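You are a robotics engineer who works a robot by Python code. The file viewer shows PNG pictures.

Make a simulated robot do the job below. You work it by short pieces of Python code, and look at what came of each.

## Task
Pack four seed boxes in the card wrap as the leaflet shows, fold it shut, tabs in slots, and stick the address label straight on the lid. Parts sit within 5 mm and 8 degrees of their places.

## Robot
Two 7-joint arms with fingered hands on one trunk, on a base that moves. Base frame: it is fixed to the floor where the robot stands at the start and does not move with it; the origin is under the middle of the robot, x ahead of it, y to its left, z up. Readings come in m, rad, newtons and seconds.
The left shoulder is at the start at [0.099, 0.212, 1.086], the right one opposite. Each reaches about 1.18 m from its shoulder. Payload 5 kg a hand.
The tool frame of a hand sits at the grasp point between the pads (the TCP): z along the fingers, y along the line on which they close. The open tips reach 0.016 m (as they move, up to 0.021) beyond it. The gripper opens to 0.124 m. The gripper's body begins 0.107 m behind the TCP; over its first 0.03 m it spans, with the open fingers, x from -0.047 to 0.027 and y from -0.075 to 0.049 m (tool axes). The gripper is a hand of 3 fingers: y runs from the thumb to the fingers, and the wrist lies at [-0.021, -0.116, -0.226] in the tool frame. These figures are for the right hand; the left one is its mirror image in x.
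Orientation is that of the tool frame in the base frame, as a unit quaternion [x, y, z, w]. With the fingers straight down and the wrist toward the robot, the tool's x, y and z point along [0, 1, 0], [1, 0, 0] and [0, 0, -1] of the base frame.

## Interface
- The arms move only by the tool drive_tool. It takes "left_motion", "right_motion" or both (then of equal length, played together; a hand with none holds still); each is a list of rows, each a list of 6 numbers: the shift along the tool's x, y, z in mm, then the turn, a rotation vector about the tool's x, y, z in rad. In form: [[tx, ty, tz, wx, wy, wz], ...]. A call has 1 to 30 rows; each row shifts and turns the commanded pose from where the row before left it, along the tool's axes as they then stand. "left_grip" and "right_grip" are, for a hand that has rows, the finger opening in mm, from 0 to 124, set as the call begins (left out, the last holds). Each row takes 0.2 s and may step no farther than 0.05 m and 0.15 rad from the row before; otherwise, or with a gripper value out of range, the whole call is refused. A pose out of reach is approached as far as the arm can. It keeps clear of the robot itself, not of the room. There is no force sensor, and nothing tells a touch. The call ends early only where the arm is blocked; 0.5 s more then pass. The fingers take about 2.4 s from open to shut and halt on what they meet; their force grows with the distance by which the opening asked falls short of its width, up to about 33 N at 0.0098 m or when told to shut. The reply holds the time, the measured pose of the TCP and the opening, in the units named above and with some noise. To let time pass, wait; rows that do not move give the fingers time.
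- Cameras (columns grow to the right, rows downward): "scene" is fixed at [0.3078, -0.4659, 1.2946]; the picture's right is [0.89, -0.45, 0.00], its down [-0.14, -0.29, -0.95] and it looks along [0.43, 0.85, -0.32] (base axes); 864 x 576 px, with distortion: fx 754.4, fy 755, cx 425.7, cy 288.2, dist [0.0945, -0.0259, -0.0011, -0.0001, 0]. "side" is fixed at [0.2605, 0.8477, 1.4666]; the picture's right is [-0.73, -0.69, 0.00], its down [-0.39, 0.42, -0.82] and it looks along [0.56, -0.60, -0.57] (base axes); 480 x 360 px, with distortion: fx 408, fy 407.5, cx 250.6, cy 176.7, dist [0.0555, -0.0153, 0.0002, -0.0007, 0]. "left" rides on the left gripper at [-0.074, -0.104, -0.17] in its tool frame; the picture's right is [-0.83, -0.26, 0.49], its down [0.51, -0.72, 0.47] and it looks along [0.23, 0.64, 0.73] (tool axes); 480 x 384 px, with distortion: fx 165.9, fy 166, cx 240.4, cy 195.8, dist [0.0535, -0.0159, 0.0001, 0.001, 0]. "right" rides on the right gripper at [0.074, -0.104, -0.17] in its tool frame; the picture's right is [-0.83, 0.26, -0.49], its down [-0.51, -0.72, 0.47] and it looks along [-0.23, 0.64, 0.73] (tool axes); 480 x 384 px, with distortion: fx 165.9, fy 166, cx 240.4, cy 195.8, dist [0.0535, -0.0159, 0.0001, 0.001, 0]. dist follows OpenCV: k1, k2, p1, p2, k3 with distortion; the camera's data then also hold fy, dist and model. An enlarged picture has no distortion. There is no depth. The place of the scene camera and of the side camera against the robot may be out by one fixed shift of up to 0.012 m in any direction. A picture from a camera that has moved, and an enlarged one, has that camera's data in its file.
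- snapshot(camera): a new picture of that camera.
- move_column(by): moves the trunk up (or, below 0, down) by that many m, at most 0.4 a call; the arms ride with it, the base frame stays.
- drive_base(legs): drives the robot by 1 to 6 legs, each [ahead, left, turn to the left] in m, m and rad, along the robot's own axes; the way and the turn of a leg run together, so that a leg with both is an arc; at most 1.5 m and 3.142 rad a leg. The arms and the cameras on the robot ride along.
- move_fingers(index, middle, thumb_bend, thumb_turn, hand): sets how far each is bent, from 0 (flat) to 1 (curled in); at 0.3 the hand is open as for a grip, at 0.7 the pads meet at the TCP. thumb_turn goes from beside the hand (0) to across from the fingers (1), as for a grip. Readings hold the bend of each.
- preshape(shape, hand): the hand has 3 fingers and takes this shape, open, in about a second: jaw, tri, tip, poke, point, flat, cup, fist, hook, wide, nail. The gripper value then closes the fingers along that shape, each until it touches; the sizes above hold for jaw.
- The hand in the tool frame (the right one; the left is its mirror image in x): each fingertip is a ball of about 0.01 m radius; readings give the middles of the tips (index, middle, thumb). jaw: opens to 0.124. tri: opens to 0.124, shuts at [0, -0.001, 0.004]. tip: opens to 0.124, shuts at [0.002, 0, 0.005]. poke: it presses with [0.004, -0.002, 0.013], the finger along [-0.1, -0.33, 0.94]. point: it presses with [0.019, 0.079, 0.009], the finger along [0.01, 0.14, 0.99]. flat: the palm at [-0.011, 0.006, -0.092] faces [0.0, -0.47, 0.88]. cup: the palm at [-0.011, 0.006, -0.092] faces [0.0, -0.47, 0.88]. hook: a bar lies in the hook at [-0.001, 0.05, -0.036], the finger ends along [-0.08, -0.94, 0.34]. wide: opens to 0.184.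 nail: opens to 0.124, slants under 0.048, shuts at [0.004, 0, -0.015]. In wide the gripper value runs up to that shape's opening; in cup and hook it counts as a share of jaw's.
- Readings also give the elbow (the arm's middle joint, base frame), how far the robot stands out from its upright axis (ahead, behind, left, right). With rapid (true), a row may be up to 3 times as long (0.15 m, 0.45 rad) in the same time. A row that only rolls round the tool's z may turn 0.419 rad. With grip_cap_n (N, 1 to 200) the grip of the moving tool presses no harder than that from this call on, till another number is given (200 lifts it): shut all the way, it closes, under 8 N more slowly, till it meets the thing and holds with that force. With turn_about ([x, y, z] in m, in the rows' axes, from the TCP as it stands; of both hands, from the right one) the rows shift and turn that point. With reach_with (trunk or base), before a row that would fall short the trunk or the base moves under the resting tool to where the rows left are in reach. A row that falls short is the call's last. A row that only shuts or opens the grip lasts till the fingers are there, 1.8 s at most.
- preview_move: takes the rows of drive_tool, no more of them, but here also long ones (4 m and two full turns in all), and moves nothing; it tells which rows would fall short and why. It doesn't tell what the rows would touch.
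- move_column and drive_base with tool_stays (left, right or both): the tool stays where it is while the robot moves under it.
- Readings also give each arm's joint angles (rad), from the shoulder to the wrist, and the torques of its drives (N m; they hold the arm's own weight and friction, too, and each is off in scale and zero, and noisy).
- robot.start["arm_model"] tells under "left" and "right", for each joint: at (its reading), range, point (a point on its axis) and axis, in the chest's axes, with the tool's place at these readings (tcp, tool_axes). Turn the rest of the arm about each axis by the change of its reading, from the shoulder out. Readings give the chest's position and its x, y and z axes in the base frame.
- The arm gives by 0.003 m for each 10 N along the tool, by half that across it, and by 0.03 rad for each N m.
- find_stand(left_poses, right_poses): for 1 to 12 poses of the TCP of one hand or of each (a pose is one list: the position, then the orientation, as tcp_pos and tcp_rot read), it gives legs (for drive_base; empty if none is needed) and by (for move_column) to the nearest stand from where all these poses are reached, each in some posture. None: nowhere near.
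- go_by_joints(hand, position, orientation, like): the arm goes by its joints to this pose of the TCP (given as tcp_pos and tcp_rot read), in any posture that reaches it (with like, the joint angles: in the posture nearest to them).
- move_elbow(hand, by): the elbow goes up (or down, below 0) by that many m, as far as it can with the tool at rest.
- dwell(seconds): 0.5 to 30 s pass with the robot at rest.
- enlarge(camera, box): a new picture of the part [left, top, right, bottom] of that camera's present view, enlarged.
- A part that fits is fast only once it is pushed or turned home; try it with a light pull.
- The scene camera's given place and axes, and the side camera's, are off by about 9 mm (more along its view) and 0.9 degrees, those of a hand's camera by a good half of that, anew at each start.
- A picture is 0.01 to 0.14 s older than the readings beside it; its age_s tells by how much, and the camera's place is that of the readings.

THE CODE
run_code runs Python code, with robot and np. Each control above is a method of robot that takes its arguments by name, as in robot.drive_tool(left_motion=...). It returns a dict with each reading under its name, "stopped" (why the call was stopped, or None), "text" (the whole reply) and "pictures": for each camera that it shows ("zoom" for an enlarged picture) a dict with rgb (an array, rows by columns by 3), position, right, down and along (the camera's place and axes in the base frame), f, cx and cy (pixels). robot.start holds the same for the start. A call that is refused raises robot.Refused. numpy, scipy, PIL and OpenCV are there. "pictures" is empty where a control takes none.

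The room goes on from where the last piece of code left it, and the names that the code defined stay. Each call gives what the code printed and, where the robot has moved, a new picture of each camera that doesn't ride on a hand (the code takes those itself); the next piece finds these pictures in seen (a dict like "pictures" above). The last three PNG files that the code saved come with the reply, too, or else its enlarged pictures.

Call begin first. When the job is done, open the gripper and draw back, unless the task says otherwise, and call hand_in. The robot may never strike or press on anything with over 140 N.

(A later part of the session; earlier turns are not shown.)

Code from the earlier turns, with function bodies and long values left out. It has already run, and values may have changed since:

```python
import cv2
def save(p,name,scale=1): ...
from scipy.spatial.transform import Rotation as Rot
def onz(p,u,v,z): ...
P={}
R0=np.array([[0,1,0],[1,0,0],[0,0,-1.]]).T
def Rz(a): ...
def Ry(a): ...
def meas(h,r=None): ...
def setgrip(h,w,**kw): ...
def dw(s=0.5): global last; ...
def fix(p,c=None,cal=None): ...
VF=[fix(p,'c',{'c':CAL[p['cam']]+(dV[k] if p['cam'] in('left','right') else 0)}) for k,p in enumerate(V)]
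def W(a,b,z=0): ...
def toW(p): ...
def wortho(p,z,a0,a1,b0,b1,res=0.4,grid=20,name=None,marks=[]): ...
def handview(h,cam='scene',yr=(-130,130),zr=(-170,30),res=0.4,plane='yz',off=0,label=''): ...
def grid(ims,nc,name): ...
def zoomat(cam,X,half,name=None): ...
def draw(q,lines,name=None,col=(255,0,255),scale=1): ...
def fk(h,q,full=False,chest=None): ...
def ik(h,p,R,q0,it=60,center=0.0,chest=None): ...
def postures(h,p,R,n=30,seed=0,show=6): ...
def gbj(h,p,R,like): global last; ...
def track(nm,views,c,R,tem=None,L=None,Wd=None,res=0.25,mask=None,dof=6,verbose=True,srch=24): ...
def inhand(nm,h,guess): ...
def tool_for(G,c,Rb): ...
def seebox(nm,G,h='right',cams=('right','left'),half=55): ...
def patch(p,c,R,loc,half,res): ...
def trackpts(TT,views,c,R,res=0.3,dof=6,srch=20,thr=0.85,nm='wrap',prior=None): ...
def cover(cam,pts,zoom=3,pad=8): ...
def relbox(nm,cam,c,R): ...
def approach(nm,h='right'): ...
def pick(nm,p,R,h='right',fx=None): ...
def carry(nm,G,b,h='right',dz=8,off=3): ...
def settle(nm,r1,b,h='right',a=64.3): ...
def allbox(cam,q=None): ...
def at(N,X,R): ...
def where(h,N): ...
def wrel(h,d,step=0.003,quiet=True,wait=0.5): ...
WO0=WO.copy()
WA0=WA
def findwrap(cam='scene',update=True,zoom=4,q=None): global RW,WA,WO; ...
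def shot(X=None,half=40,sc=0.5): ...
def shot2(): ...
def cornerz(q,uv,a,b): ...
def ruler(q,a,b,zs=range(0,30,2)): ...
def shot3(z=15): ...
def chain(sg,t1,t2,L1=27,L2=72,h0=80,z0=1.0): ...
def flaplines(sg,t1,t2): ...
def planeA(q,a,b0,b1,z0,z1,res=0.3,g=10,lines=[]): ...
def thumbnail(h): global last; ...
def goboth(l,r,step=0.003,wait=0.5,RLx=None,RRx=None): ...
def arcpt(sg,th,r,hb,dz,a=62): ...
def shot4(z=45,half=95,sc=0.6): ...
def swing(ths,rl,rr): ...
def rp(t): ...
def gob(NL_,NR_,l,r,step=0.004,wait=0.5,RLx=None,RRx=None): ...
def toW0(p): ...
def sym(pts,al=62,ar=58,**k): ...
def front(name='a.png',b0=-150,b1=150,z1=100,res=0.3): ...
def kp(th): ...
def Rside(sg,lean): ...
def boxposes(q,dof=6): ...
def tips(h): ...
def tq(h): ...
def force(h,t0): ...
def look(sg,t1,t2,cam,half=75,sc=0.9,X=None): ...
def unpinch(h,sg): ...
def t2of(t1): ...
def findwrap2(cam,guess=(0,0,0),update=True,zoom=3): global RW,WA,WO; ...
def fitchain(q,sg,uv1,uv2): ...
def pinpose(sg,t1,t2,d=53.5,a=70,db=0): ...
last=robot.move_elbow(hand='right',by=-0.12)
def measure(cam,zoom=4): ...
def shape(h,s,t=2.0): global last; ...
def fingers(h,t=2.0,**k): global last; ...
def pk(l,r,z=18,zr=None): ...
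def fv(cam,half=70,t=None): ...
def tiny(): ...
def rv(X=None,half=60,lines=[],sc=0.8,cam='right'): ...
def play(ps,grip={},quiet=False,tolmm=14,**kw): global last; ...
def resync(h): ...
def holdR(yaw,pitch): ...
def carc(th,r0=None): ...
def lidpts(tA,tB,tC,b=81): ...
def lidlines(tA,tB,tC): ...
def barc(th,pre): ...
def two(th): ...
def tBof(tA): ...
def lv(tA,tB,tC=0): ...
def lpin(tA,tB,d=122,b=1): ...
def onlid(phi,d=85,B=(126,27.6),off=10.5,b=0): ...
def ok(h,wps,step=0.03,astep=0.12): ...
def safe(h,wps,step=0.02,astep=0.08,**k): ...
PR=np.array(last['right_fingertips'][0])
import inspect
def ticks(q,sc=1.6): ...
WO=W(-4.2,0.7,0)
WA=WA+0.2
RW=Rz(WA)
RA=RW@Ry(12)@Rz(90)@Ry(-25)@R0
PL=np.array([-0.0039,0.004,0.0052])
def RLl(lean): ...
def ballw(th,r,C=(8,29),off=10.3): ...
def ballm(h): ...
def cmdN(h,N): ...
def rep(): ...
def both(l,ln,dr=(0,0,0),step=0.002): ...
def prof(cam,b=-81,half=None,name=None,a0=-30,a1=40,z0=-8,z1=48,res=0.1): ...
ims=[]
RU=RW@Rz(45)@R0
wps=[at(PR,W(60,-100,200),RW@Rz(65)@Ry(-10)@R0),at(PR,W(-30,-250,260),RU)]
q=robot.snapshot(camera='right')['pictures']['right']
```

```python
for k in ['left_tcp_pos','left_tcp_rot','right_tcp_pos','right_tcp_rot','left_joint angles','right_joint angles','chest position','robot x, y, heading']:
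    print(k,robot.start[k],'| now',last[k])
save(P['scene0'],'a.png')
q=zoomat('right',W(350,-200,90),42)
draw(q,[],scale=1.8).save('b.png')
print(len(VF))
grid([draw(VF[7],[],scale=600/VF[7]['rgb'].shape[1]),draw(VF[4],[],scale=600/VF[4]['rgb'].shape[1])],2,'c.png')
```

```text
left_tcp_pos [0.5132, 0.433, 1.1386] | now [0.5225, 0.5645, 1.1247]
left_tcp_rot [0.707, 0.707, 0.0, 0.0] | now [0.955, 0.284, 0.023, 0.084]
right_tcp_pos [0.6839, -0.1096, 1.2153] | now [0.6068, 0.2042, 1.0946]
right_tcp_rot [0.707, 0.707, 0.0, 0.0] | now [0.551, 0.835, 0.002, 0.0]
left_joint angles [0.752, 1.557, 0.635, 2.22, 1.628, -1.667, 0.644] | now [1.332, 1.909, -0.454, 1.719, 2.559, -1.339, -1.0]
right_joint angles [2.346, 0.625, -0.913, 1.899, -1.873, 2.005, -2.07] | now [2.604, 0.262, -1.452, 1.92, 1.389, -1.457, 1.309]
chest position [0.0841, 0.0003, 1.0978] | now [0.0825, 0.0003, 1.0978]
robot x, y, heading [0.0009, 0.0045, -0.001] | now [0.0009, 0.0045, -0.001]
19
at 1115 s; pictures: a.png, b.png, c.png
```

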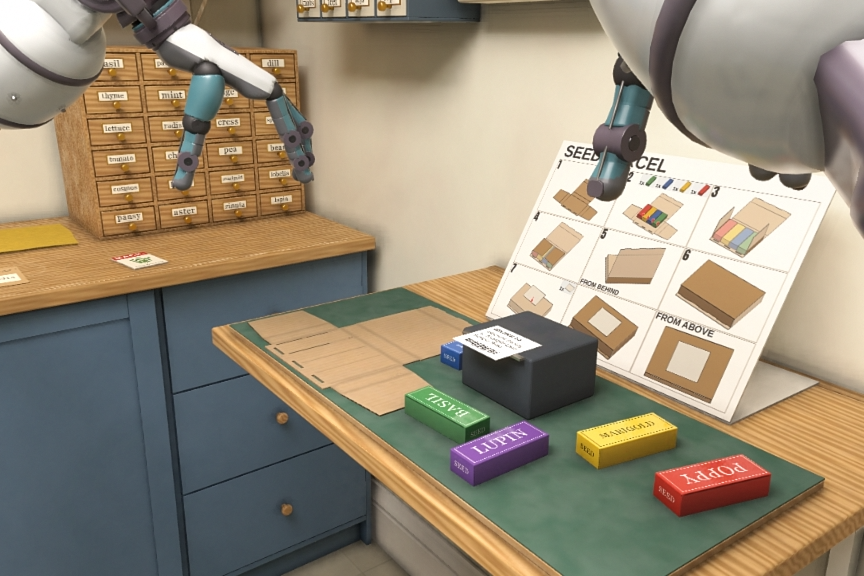

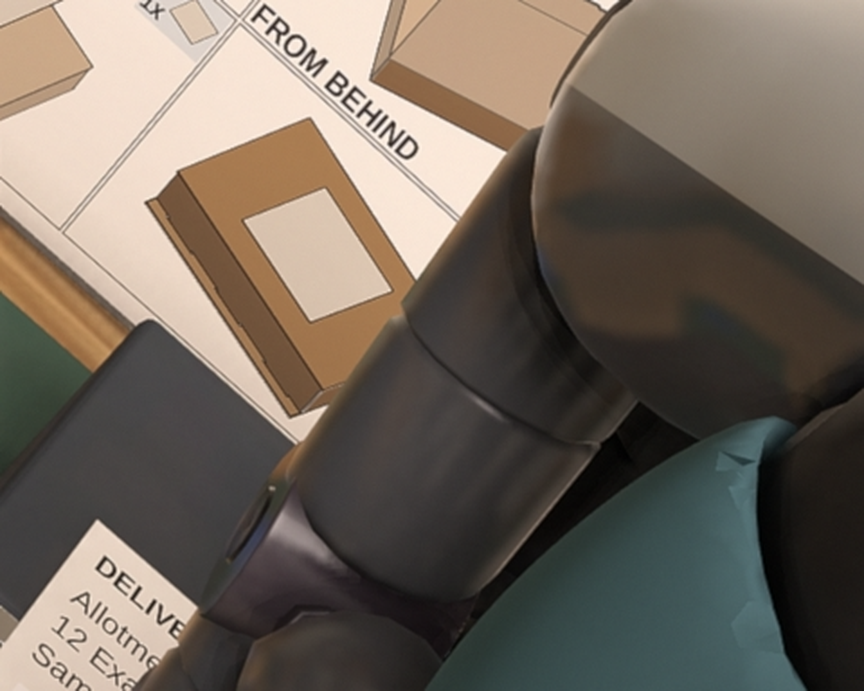

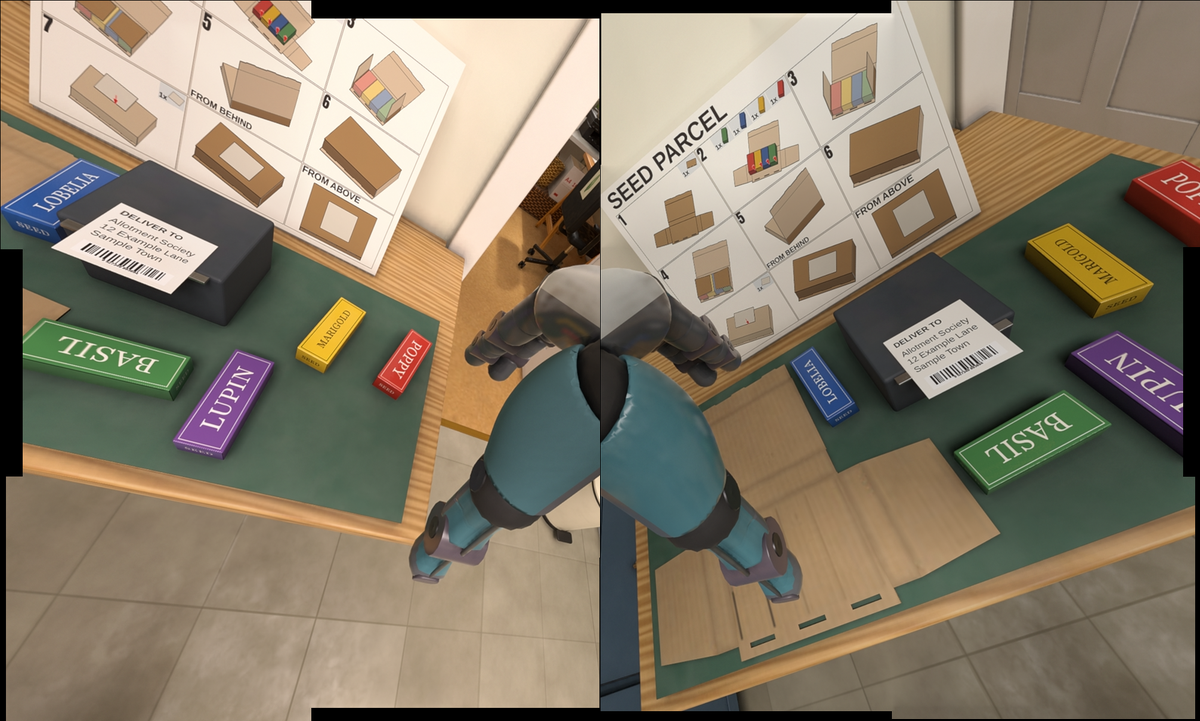

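```python
p1=(np.array([0.62,-0.1,1.14]),Rz(20)@R0);p2=(np.array([0.62,-0.45,1.14]),Rz(0)@R0);p3=(np.array([0.55,-0.62,1.0]),Rz(-20)@R0)
print(ok('right',[p1,p2,p3],0.05,0.14)[:600])
q=np.array(last['right_joint angles'])
for p in (p1,p2,p3):
    q,e=ik('right',p[0],p[1],q);print(q.round(2),e,fk('right',q,True)[2][3].round(2))
print(toW0(np.array([0.62,-0.45,0.8912])))
```

```text
every row is in reach
[ 2.61  0.89 -1.36  2.14  1.56 -1.49  0.95] 3.0551836179971663e-06 [ 0.4  -0.56  1.22]
[ 2.6   1.43 -1.35  2.    1.53 -1.57  0.57] 1.8243838696034797e-06 [ 0.19 -0.68  1.13]
[ 2.48  1.8  -1.48  2.07  1.32 -1.39  0.61] 4.4338387574563577e-05 [ 0.03 -0.69  1.07]
[ -80.5769 -852.4666    0.    ]
at 1115 s; pictures: scene, side
```

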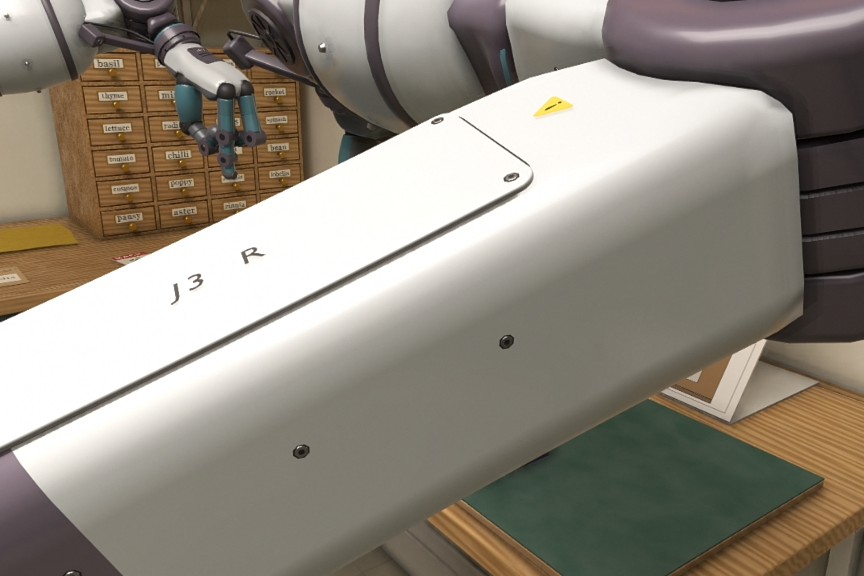

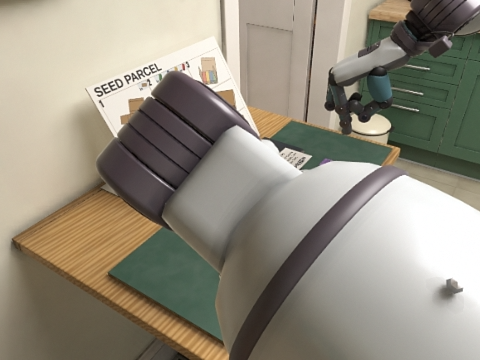

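```python
p2=(np.array([0.62,-0.38,1.10]),Rz(0)@R0)
safe('right',[p1,p2],0.03,0.1);dw(0.5)
def W0(a,b,z=0): return WO0+Rz(WA0)@np.array([a,b,z])/1000
RW0=Rz(WA0)
qs=zoomat('scene',W0(160,-226,60),75);draw(qs,[]).save('a.png')
qt=fix(robot.enlarge(camera='scene',box=[630,305,774,401])['pictures']['zoom'],'scene');draw(qt,[]).save('b.png')
qu=fix(robot.enlarge(camera='scene',box=[484,255,628,351])['pictures']['zoom'],'scene');draw(qu,[]).save('c.png')
```

```text
right t=1120.1 pos [ 0.6196 -0.3808  1.0967] err mm [-0.4 -0.8 -3.3] deg [ 0.2 -0.1  0.2] w 0.0 q [ 2.52  1.39 -1.35  2.14  1.47 -1.51  0.75]
at 1121 s; pictures: scene, side, a.png, b.png, c.png
```

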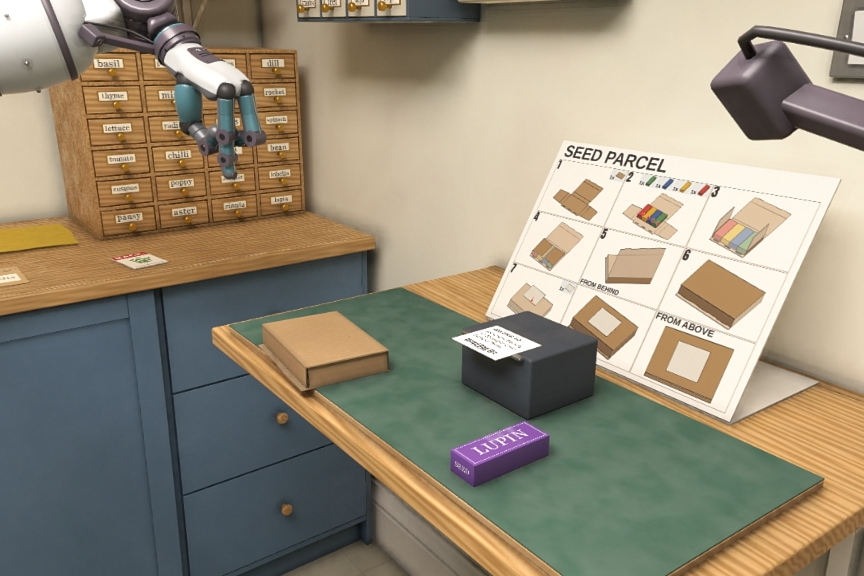

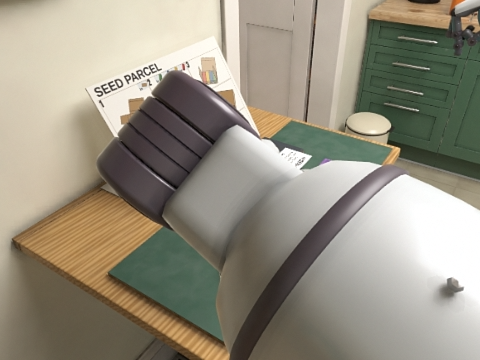

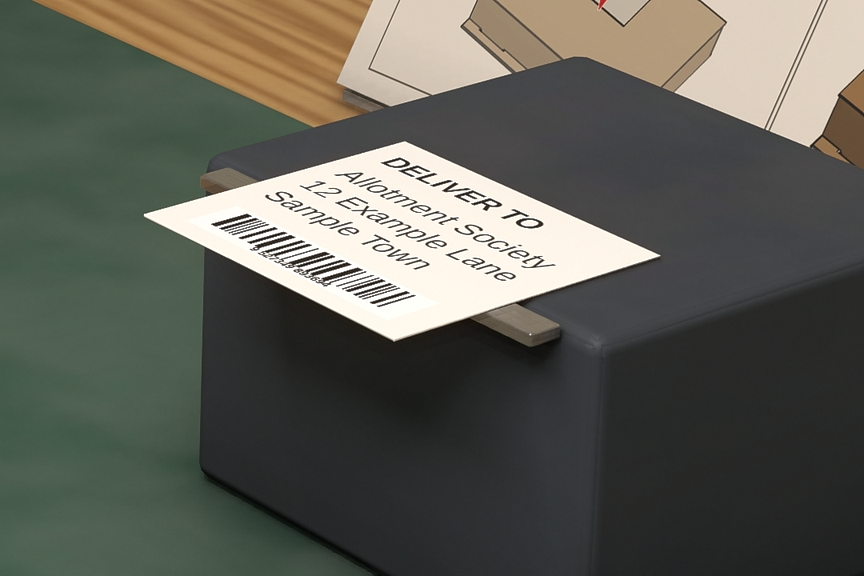

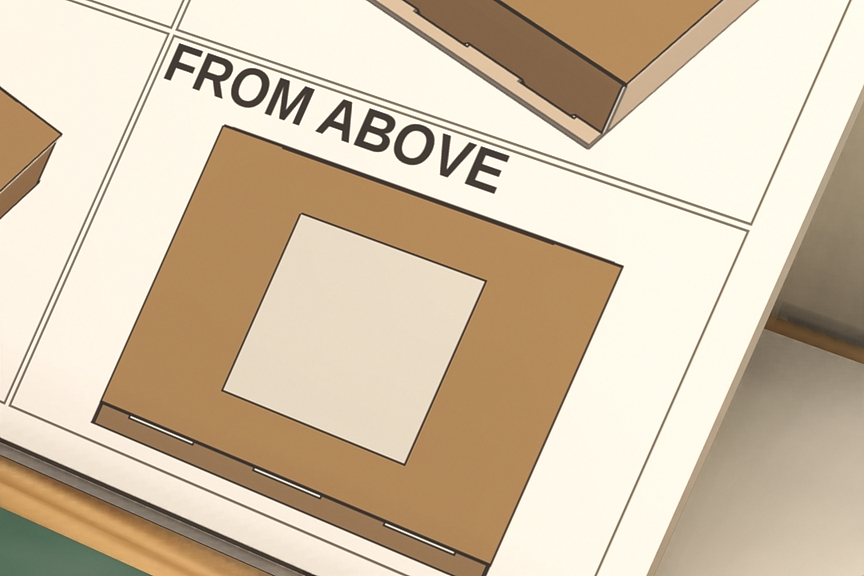

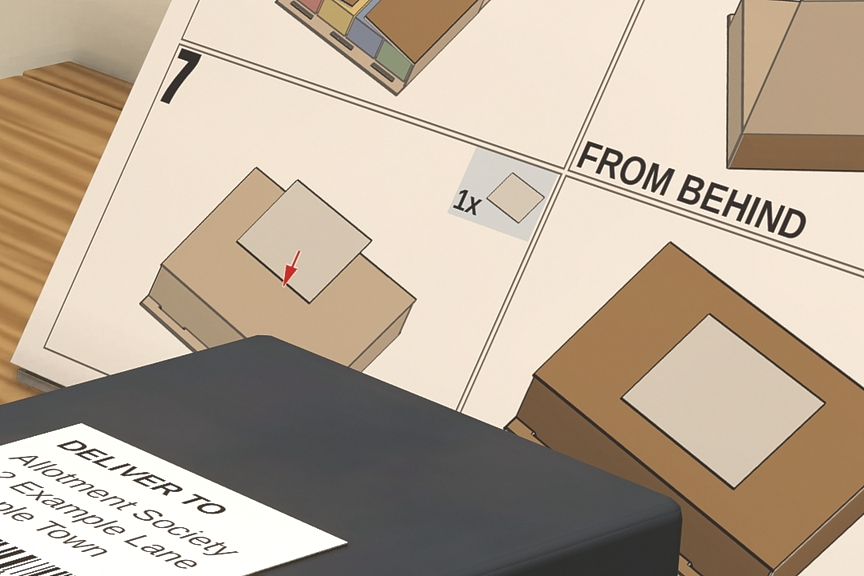

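```python
H=cv2.getPerspectiveTransform(np.float32([[223,125],[623,266],[489,564],[102,402]]),np.float32([[120,81],[120,-81],[7.5,-81],[7.5,81]]))
lab=cv2.perspectiveTransform(np.float32([[[300,213],[486,281],[406,465],[222,390]]]),H)[0];print(lab.round(1),lab.mean(0))
# label corners on dispenser: scene zoom + stored hand views
zl=(0.9669-0.8912)*1000
for u,v in [(404,141.5),(660,256),(394.5,339.5),(143.5,214)]:
    print(toW0(onz(qs,u,v,0.9669)).round(1))
def w0ortho(p,z,a0,a1,b0,b1,res=0.2):
    global WO,WA,RW
    s=(WO,WA,RW);WO,WA,RW=WO0,WA0,RW0
    try: return wortho(p,z,a0,a1,b0,b1,res,10)
    finally: WO,WA,RW=s
grid([w0ortho(x,zl,100,200,-280,-172,0.22) for x in (qs,VF[7],VF[4])],3,'a.png')
```

```text
[[ 99.1  38. ]
 [ 99.1 -37.9]
 [ 28.5 -38.6]
 [ 28.6  38.1]] [63.8189 -0.1027]
[ 183.8 -188.6   75.7]
[ 183.4 -264.7   75.7]
[ 113.8 -264.6   75.7]
[ 114.1 -188.3   75.7]
at 1121 s; pictures: a.png
```

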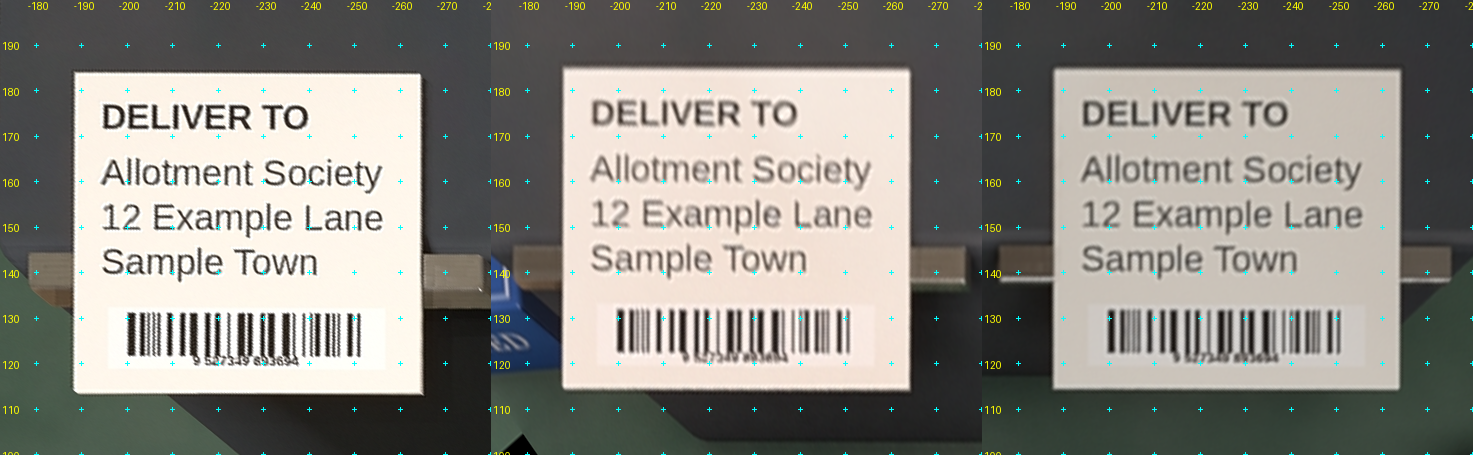

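```python
NP=np.array([0,0,0.0045])
def RG(p,RWx=None): return (RW0 if RWx is None else RWx)@Ry(-90+p)@R0
g0=at(NP,W0(124.3,-226,75.4),RG(8));gp=at(NP,W0(80,-226,120),RG(15));gl=at(NP,W(46,0,61),RG(30,RW))
for nm,g in (('grasp',g0),('pre',gp),('lay',gl)):
    print(nm);S=postures('left',g[0],g[1],n=40)
print(last['left_joint angles'],last['stands out'])
```

```text
grasp
[ 0.91  0.77 -0.65  2.35 -1.13 -1.09  1.4 ] margin 0.16 elbow [0.23 0.53 0.75]
[ 0.72  0.49 -0.37  2.35 -1.13 -0.78  1.22] margin 0.16 elbow [0.17 0.42 0.66]
[ 1.4   1.   -1.24  2.35  2.09  1.45 -1.54] margin 0.16 elbow [0.31 0.59 0.89]
[ 0.79  0.62 -0.49  2.35  2.01  0.92 -1.84] margin 0.16 elbow [0.19 0.48 0.7 ]
[-0.93  2.21  0.99  2.35  2.28  1.85 -1.26] margin 0.15 elbow [0.41 0.58 1.07]
[-0.92  2.21  0.98  2.35 -0.86 -1.86  1.88] margin 0.15 elbow [0.41 0.58 1.07]
pre
lay
[1.332, 1.909, -0.454, 1.719, 2.559, -1.337, -1.0] [0.673, 0.297, 0.805, 0.759]
at 1121 s; pictures: none, as the robot has not moved
```

```python
print(last['trunk travel left (down, up)'],last['chest axes'])
q2=lambda g:[float(v) for v in np.r_[g[0],Rot.from_matrix(g[1]).as_quat()]]
gb=at(NP,W(0,0,70),RG(30,RW))
r=robot.find_stand(left_poses=[q2(g) for g in (g0,gp,gl,gb)],right_poses=[q2(at(PR,W(95,0,40),RA))]);print(r['text'][:600])
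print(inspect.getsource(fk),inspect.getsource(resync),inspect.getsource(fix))
```

```text
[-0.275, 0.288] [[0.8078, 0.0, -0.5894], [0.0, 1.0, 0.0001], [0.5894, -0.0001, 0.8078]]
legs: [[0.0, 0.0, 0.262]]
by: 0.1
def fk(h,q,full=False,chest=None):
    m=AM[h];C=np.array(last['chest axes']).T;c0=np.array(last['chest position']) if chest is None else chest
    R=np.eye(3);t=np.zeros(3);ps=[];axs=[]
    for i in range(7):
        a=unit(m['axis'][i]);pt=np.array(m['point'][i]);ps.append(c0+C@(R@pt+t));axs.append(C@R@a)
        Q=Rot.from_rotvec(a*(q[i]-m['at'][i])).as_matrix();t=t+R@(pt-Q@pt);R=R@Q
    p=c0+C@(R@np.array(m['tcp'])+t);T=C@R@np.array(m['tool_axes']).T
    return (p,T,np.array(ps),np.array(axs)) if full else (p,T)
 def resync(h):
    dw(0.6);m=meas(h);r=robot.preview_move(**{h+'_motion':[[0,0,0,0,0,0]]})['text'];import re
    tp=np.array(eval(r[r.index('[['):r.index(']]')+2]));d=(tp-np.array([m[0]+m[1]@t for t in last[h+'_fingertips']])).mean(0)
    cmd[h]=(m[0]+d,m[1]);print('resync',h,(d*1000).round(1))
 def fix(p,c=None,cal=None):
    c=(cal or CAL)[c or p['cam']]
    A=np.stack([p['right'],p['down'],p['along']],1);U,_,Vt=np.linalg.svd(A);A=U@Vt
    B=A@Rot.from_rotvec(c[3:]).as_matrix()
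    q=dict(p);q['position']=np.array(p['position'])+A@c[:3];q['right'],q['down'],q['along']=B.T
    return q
at 1121 s; pictures: scene, side
```

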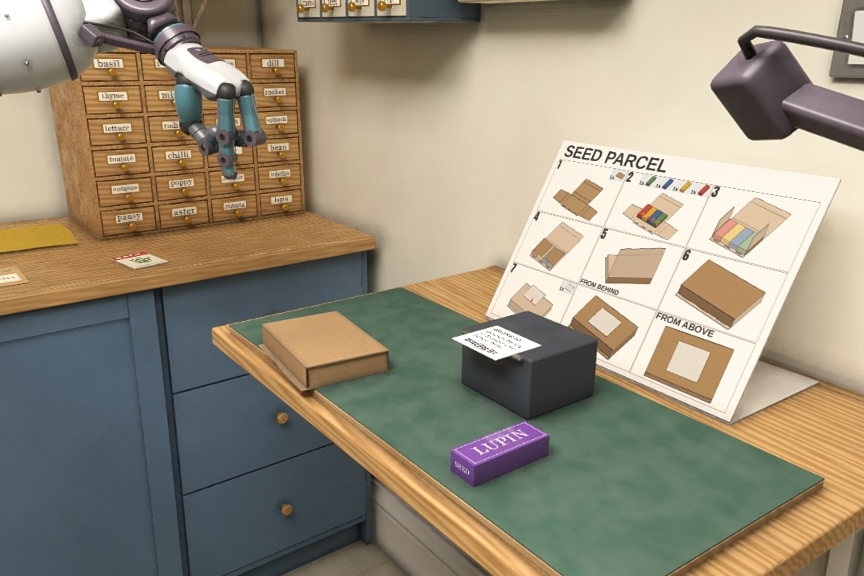

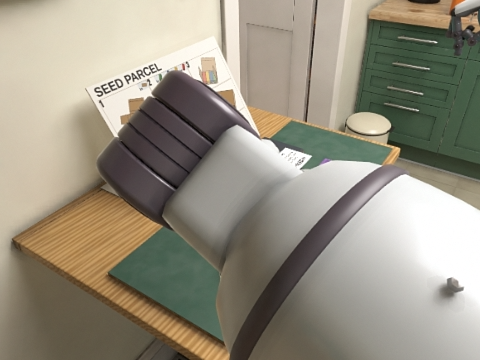

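```python
print(last['left_elbow'],last['right_elbow'])
safe('left',[(np.array([0.56,0.48,1.10]),RW@Rz(-40)@R0)])
last=robot.move_column(by=0.2);print(last['stopped'],last['chest position'],last['chest axes'],last['left_tcp_pos'],last['right_tcp_pos'],last['left_elbow'],last['left_joint angles'])
resync('left');resync('right')
for nm,g in (('grasp',g0),('pre',gp),('lay',gl),('back',gb)):
    print(nm);S=postures('left',g[0],g[1],n=40)
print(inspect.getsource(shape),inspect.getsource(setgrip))
```

```text
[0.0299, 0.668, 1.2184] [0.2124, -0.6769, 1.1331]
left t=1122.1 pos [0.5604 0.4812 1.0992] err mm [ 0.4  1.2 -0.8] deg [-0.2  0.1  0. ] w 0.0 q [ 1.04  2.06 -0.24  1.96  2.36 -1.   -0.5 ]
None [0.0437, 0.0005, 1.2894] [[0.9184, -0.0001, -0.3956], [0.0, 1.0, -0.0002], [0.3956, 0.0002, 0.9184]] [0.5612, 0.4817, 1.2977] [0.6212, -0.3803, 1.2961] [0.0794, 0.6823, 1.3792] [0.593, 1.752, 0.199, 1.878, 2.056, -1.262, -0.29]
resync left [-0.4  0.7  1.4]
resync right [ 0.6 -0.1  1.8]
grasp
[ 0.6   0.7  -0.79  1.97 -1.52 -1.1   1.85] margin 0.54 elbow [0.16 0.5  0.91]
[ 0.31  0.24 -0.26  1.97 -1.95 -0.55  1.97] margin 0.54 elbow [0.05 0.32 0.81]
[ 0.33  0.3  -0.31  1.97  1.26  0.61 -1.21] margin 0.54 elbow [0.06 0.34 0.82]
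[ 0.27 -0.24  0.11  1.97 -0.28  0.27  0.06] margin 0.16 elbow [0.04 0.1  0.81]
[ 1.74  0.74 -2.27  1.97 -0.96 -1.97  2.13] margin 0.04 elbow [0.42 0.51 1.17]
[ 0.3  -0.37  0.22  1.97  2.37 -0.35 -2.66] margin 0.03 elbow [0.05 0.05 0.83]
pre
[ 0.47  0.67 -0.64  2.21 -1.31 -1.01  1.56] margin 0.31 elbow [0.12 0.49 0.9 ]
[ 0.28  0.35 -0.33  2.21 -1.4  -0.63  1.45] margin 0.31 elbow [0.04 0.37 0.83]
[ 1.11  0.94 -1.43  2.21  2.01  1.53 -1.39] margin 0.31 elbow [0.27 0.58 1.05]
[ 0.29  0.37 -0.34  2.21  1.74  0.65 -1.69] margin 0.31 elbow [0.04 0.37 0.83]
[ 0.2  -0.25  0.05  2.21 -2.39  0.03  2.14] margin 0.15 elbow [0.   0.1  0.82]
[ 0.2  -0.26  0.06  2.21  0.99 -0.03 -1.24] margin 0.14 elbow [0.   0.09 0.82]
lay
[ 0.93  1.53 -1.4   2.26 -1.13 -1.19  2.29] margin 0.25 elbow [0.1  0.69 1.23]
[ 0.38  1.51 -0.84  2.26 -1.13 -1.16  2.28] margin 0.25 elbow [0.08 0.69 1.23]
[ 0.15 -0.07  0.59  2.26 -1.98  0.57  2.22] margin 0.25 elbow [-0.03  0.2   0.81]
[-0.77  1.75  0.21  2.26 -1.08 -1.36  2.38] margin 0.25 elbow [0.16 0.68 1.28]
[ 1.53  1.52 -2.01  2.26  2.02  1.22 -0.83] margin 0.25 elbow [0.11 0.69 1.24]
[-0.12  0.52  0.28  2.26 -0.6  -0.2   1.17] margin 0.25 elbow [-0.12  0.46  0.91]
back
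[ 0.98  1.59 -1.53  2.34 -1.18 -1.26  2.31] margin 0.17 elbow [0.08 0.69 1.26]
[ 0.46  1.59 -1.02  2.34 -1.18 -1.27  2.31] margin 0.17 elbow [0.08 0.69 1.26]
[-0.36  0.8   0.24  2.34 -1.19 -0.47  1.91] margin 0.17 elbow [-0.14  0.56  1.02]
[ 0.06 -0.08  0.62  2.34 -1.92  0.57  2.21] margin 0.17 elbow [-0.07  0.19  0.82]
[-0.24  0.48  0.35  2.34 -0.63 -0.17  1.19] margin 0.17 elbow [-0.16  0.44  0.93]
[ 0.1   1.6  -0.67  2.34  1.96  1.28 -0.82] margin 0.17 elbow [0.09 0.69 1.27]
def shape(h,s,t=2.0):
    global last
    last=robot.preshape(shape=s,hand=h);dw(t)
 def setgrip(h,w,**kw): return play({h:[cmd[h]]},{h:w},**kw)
at 1126 s; pictures: scene, side
```

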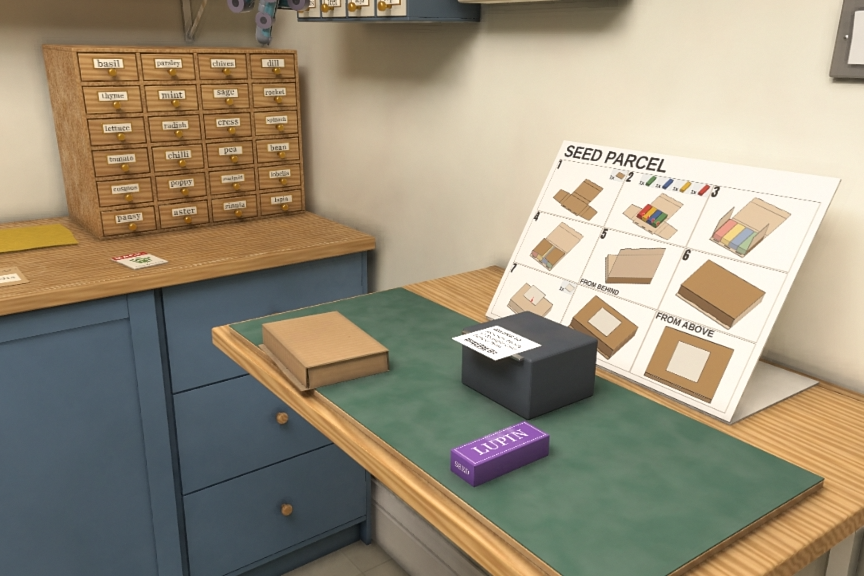

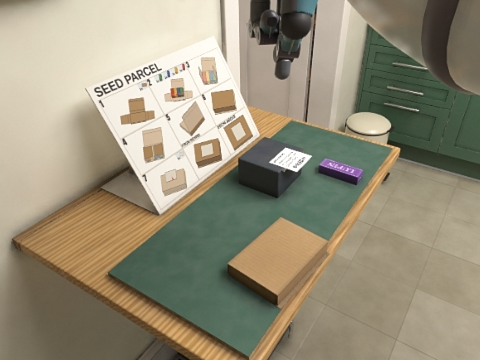

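```python
shape('left','jaw',2.0)
print(tips('left'),last['left_gripper_width'])
qS=zoomat('scene',W(60,0,20),80);qD=zoomat('side',W(60,0,20),70)
grid([wortho(x,30.3,-10,135,-95,95,0.27,10) for x in (qS,qD)],2,'a.png')
draw(qD,[],scale=2).save('b.png')
```

```text
[[-8.3, 71.1, 4.4], [16.3, 72.2, 4.8], [0.2, -72.6, 2.7]] 0.1162
at 1131 s; pictures: scene, side, a.png, b.png
```

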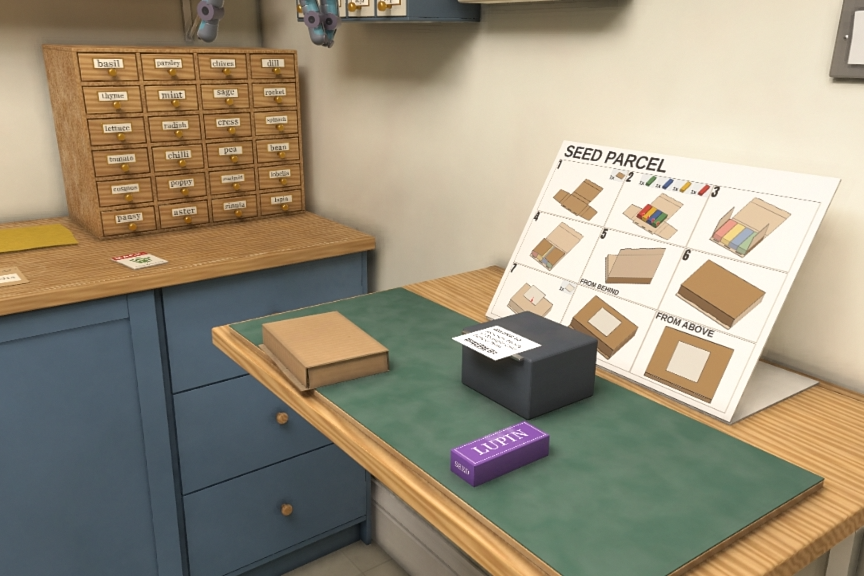

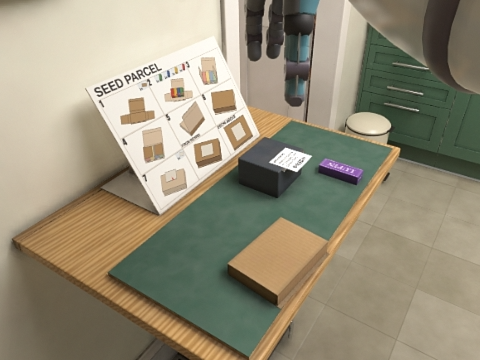

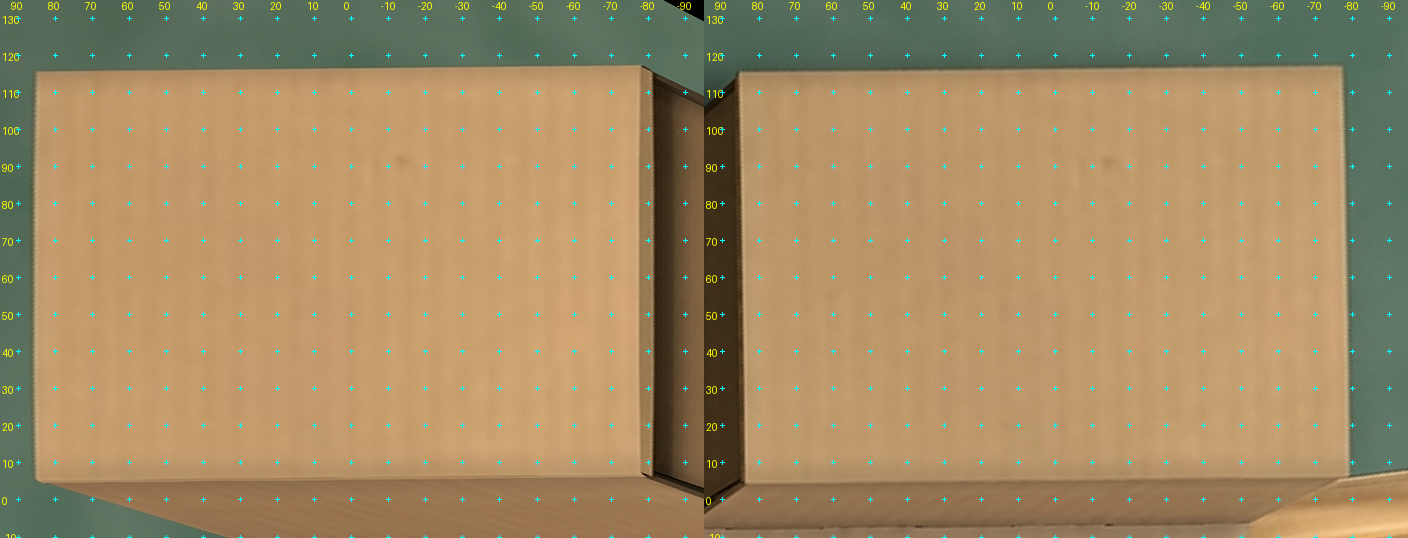

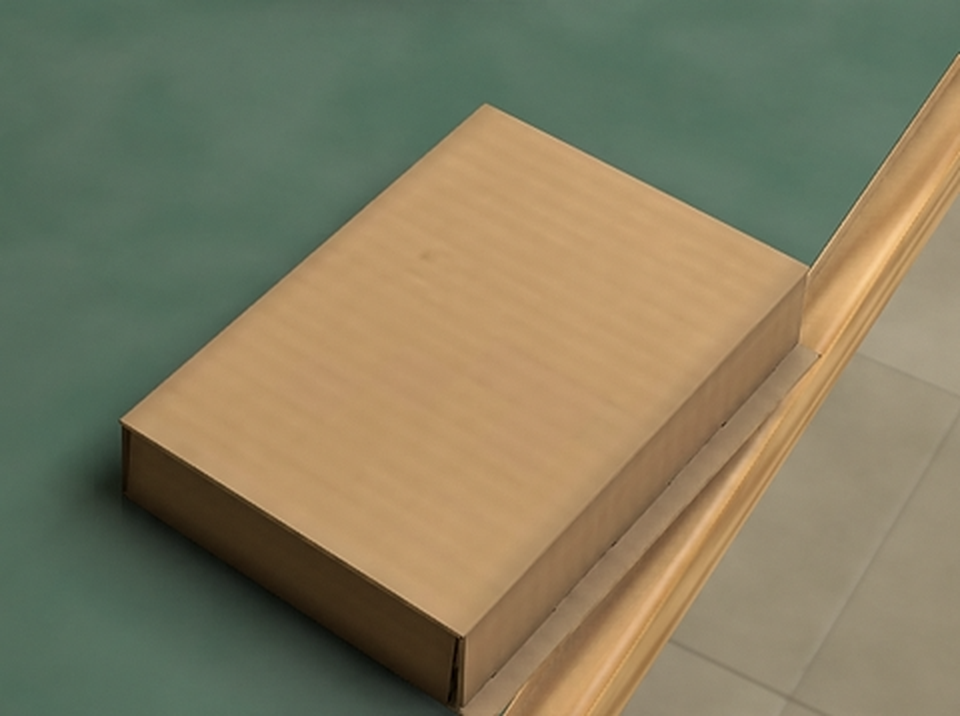

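```python
c=W(60.8,3.3,0);WA=WA+0.56;RW=Rz(WA);WO=c-RW@np.array([0.0635,0,0]);print(WO,WA)
setgrip('left',36,grip_cap_n=15);dw(1.5)
gh=at(NP,W0(110,-170,230),RG(25))
S=postures('left',gh[0],gh[1],n=40)
like=[1.1,1.0,-1.4,2.2,2.0,1.3,-1.2]
q,e=ik('left',gh[0],gh[1],like,center=0.1);print(q.round(2),e,fk('left',q,True)[2][3].round(2))
for g in (gp,g0,at(NP,W(46,0,61),RG(30,RW))):
    q,e=ik('left',g[0],g[1],q);print(q.round(2),e,fk('left',q,True)[2][[3,5]].round(2).tolist())
print(ok('left',[gh,gp,g0],0.05,0.14)[:500])
```

```text
[0.5313 0.4103 0.8912] 3.5994729781350485
left t=1135.1 pos [0.5594 0.4812 1.2999] err mm [-0.6  0.1  0.9] deg [-0.1 -0.2  0. ] w 0.0374 q [ 0.6   1.75  0.2   1.88  2.05 -1.26 -0.29]
[ 0.91  1.04 -0.84  2.39 -0.68 -1.27  1.47] margin 0.12 elbow [0.21 0.61 1.06]
[ 0.52  0.63 -0.3   2.39 -0.63 -0.95  1.01] margin 0.12 elbow [0.14 0.48 0.89]
[ 1.34  1.15 -1.33  2.39  2.49  1.42 -1.48] margin 0.12 elbow [0.25 0.63 1.15]
[ 0.72  0.93 -0.61  2.39  2.46  1.17 -1.81] margin 0.12 elbow [0.18 0.58 1.  ]
[ 0.44 -0.06  0.08  2.39 -0.14 -0.64  0.03] margin 0.12 elbow [0.11 0.19 0.81]
[-0.88  2.13  0.76  2.39 -0.52 -1.68  2.05] margin 0.12 elbow [0.33 0.6  1.33]
[ 1.06  1.1  -1.03  2.39  2.47  1.34 -1.59] 2.9569431863227327e-07 [0.23 0.62 1.1 ]
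[ 0.9   0.91 -1.18  2.21  1.95  1.4  -1.45] 0.00013827970009619791 [[0.23, 0.57, 1.01], [0.41, 0.17, 0.96]]
[ 0.9   0.84 -1.2   1.97  1.77  1.38 -1.26] 0.0001327784626144843 [[0.24, 0.55, 0.99], [0.47, 0.18, 0.88]]
[ 0.72  1.53 -1.19  2.27  2.01  1.19 -0.85] 2.0312677061807452e-05 [[0.09, 0.69, 1.23], [0.32, 0.42, 0.97]]
every row is in reach
at 1137 s; pictures: scene, side
```

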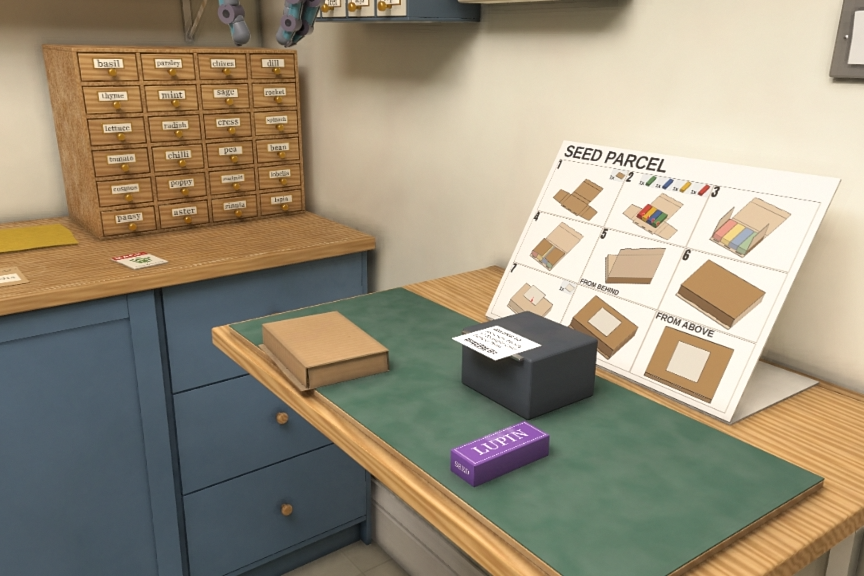

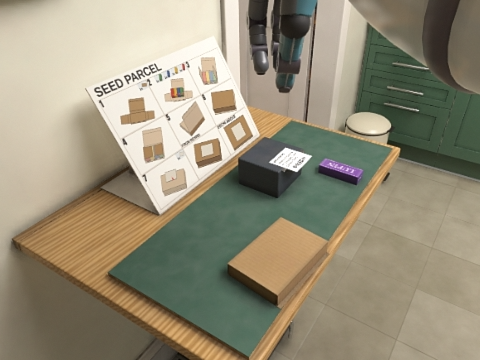

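```python
gbj('left',gh[0],gh[1],[1.06,1.1,-1.03,2.39,2.47,1.34,-1.59]);dw(0.5)
resync('left')
safe('left',[at(NP,W0(85,-226,130),RG(8))]);dw(0.5)
print(last['left_elbow'])
handview('left','scene',yr=(-150,100),zr=(-260,40),res=0.4).save('a.png')
```

```text
None
left t=1142.5 pos [0.682  0.2556 1.1223] err mm [-0.1  0.8 -0.8] deg [ 0.1 -0.  -0.2] w 0.0372 q [-0.99  2.09  0.87  2.39  2.59  1.64 -1.14]
resync left [ 0.5 -0.4  0.4]
NOT MOVED left hand would fall short: row 5, 6 (row 5: joint 1, 6 at its end (1 is at the shoulder); short by 0.009 m and 0.017 rad; another posture of the arm reaches the last pose; with reach_with the robot looks for a place from which the rows are in reach)
Traceback (most recent call last):
  File "code142", line 3, in <module>
    safe('left',[at(NP,W0(85,-226,130),RG(8))]);dw(0.5)
    ~~~~^^^^^^^^^^^^^^^^^^^^^^^^^^^^^^^^^^^^^^^
  File "code104", line 4, in safe
    if not t.startswith('every'): print('NOT MOVED',t[:400]);raise RuntimeError('preview')
                                                             ^^^^^^^^^^^^^^^^^^^^^^^^^^^^^
RuntimeError: preview
at 1144 s; pictures: scene, side
```

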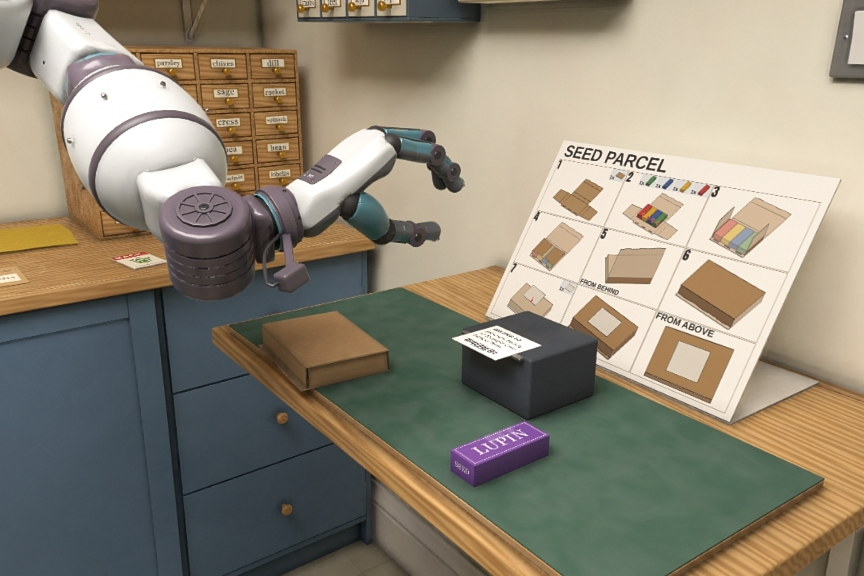

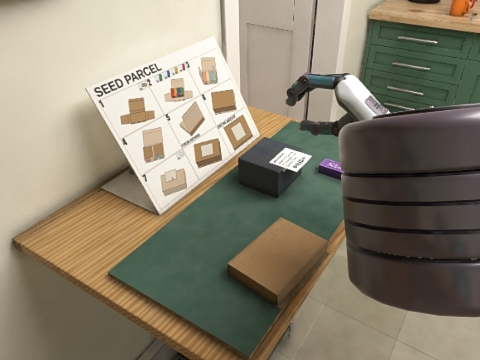

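```python
print(last['left_elbow'])
last=robot.move_elbow(hand='left',by=-0.28);print(last['stopped'],last['left_elbow'],last['left_joint angles']);print(last['text'][:300])
resync('left')
print(ok('left',[at(NP,W0(85,-226,130),RG(8)),at(NP,W0(85,-226,76),RG(8)),g0])[:400])
```

```text
[0.3184, 0.6155, 1.3085]
None [0.3033, 0.6261, 1.2709] [-1.148, 2.037, 1.059, 2.388, 2.56, 1.593, -1.232]
time: 1144.7
left_tcp_pos: [0.6821, 0.2552, 1.1222]
left_tcp_rot: [0.541, 0.647, 0.412, 0.345]
left_gripper_width: 0.0372
left_shape: jaw
left_bend: [0.58, 0.59, 0.58, 1.0]
left_fingertips: [[-0.0087, 0.0283, 0.0042], [0.016, 0.0269, 0.0049], [0.0006, -0.0291, 0.0028]]
left_joint angles: [-1.148, 2.
resync left [ 0.4 -0.4  0.4]
left hand would fall short: row 4, 5, 6 (row 4: joint 1, 6 at its end (1 is at the shoulder); short by 0.029 m and 0.07 rad; another posture of the arm reaches the last pose; with reach_with the robot looks for a place from which the rows are in reach)
at 1145 s; pictures: scene, side
```

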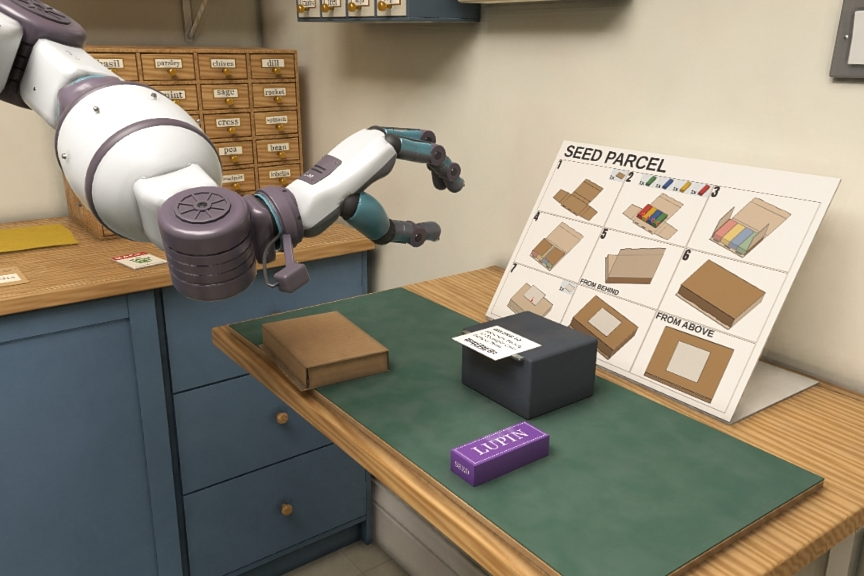

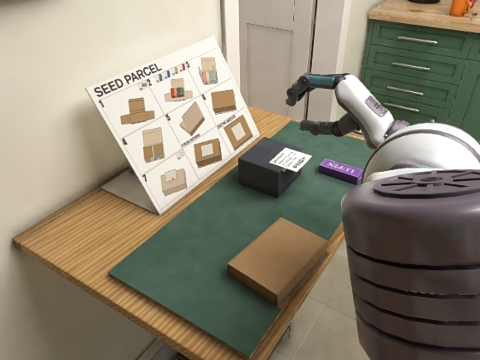

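```python
qa_=np.array(last['left_joint angles'])
def jpath(qa,qb,n=7):
    for s in np.linspace(0,1,n):
        q=qa+(qb-qa)*s;p,T,ps,_=fk('left',q,True);print('  ',p.round(2),'elbow',ps[3].round(2),'wrist',ps[5].round(2))
gh2=at(NP,W0(110,-100,260),RG(30))
for g in (gh,gh2):
    qb_,e=ik('left',g[0],g[1],[1.06,1.15,-1.1,2.39,2.47,1.34,-1.59]);print(qb_.round(2),e);jpath(qa_,qb_)
```

```text
[ 1.09  1.11 -1.07  2.39  2.47  1.35 -1.57] 3.661682593161544e-06
   [0.68 0.26 1.12] elbow [0.3  0.63 1.27] wrist [0.43 0.23 1.11]
   [0.67 0.37 1.16] elbow [0.23 0.66 1.32] wrist [0.42 0.31 1.14]
   [0.64 0.46 1.17] elbow [0.14 0.68 1.32] wrist [0.41 0.37 1.14]
   [0.62 0.51 1.15] elbow [0.09 0.69 1.27] wrist [0.39 0.39 1.13]
   [0.62 0.48 1.12] elbow [0.09 0.68 1.2 ] wrist [0.39 0.37 1.11]
   [0.65 0.39 1.1 ] elbow [0.14 0.66 1.13] wrist [0.41 0.31 1.1 ]
   [0.68 0.25 1.12] elbow [0.23 0.63 1.11] wrist [0.43 0.23 1.11]
[ 1.12  1.32 -1.    2.44  2.69  1.24 -1.51] 3.9530338172572076e-07
   [0.68 0.26 1.12] elbow [0.3  0.63 1.27] wrist [0.43 0.23 1.11]
   [0.68 0.35 1.16] elbow [0.24 0.65 1.33] wrist [0.43 0.3  1.14]
   [0.66 0.43 1.18] elbow [0.17 0.68 1.34] wrist [0.41 0.35 1.16]
   [0.64 0.47 1.18] elbow [0.11 0.69 1.32] wrist [0.4  0.38 1.17]
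   [0.63 0.47 1.16] elbow [0.09 0.69 1.27] wrist [0.39 0.38 1.16]
   [0.65 0.42 1.15] elbow [0.11 0.68 1.21] wrist [0.4  0.35 1.16]
   [0.67 0.32 1.15] elbow [0.17 0.67 1.19] wrist [0.42 0.3  1.17]
at 1145 s; pictures: none, as the robot has not moved
```

```python
qm=qa_+(np.array([1.09,1.11,-1.07,2.39,2.47,1.35,-1.57])-qa_)*0.75
pm,Rm=fk('left',qm);print(qm.round(2),pm.round(3));
gbj('left',pm,Rm,qm);dw(0.5);print(last['left_elbow'])
if last['left_joint angles'][0]>0:
    resync('left')
    print(ok('left',[gh,at(NP,W0(85,-226,130),RG(8)),at(NP,W0(85,-226,76),RG(8)),g0])[:400])
```

```text
[ 0.53  1.34 -0.54  2.39  2.49  1.41 -1.48] [0.633 0.443 1.104]
None
left t=1151.3 pos [0.6332 0.4434 1.1052] err mm [0.3 0.4 1. ] deg [0.  0.  0.2] w 0.0372 q [ 0.5   1.33 -0.51  2.39  2.49  1.41 -1.5 ]
[0.1041, 0.6732, 1.1552]
resync left [ 0.1 -0.3 -0.6]
every row is in reach
at 1152 s; pictures: scene, side
```

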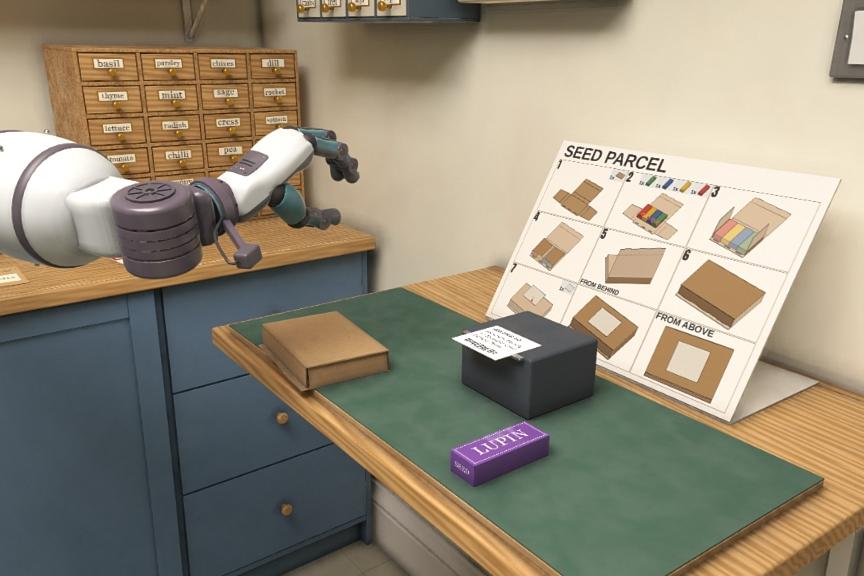

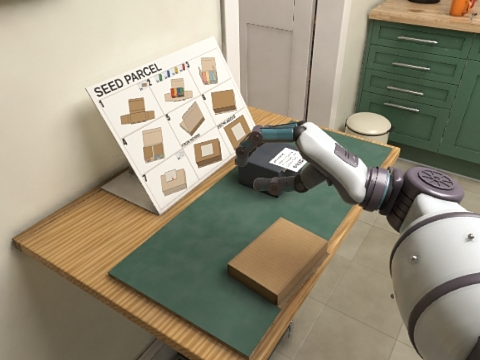

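```python
safe('left',[gh,at(NP,W0(85,-226,150),RG(10))]);dw(0.7)
print(last['left_elbow'])
handview('left','scene',yr=(-180,80),zr=(-280,30),res=0.4).save('a.png')
```

```text
left t=1156.1 pos [0.6658 0.195  1.0404] err mm [-1.3 -0.1 -1.6] deg [-0.1 -0.  -0.1] w 0.0372 q [ 0.64  0.8  -0.84  2.19  1.8   1.18 -1.48]
[0.1644, 0.5358, 0.9464]
 0.0372 [[-0.0087, 0.0283, 0.0042], [0.016, 0.0269, 0.0049], [0.0006, -0.0291, 0.0028]] [0.58, 0.59, 0.58, 1.0]
at 1157 s; pictures: scene, side, a.png
```

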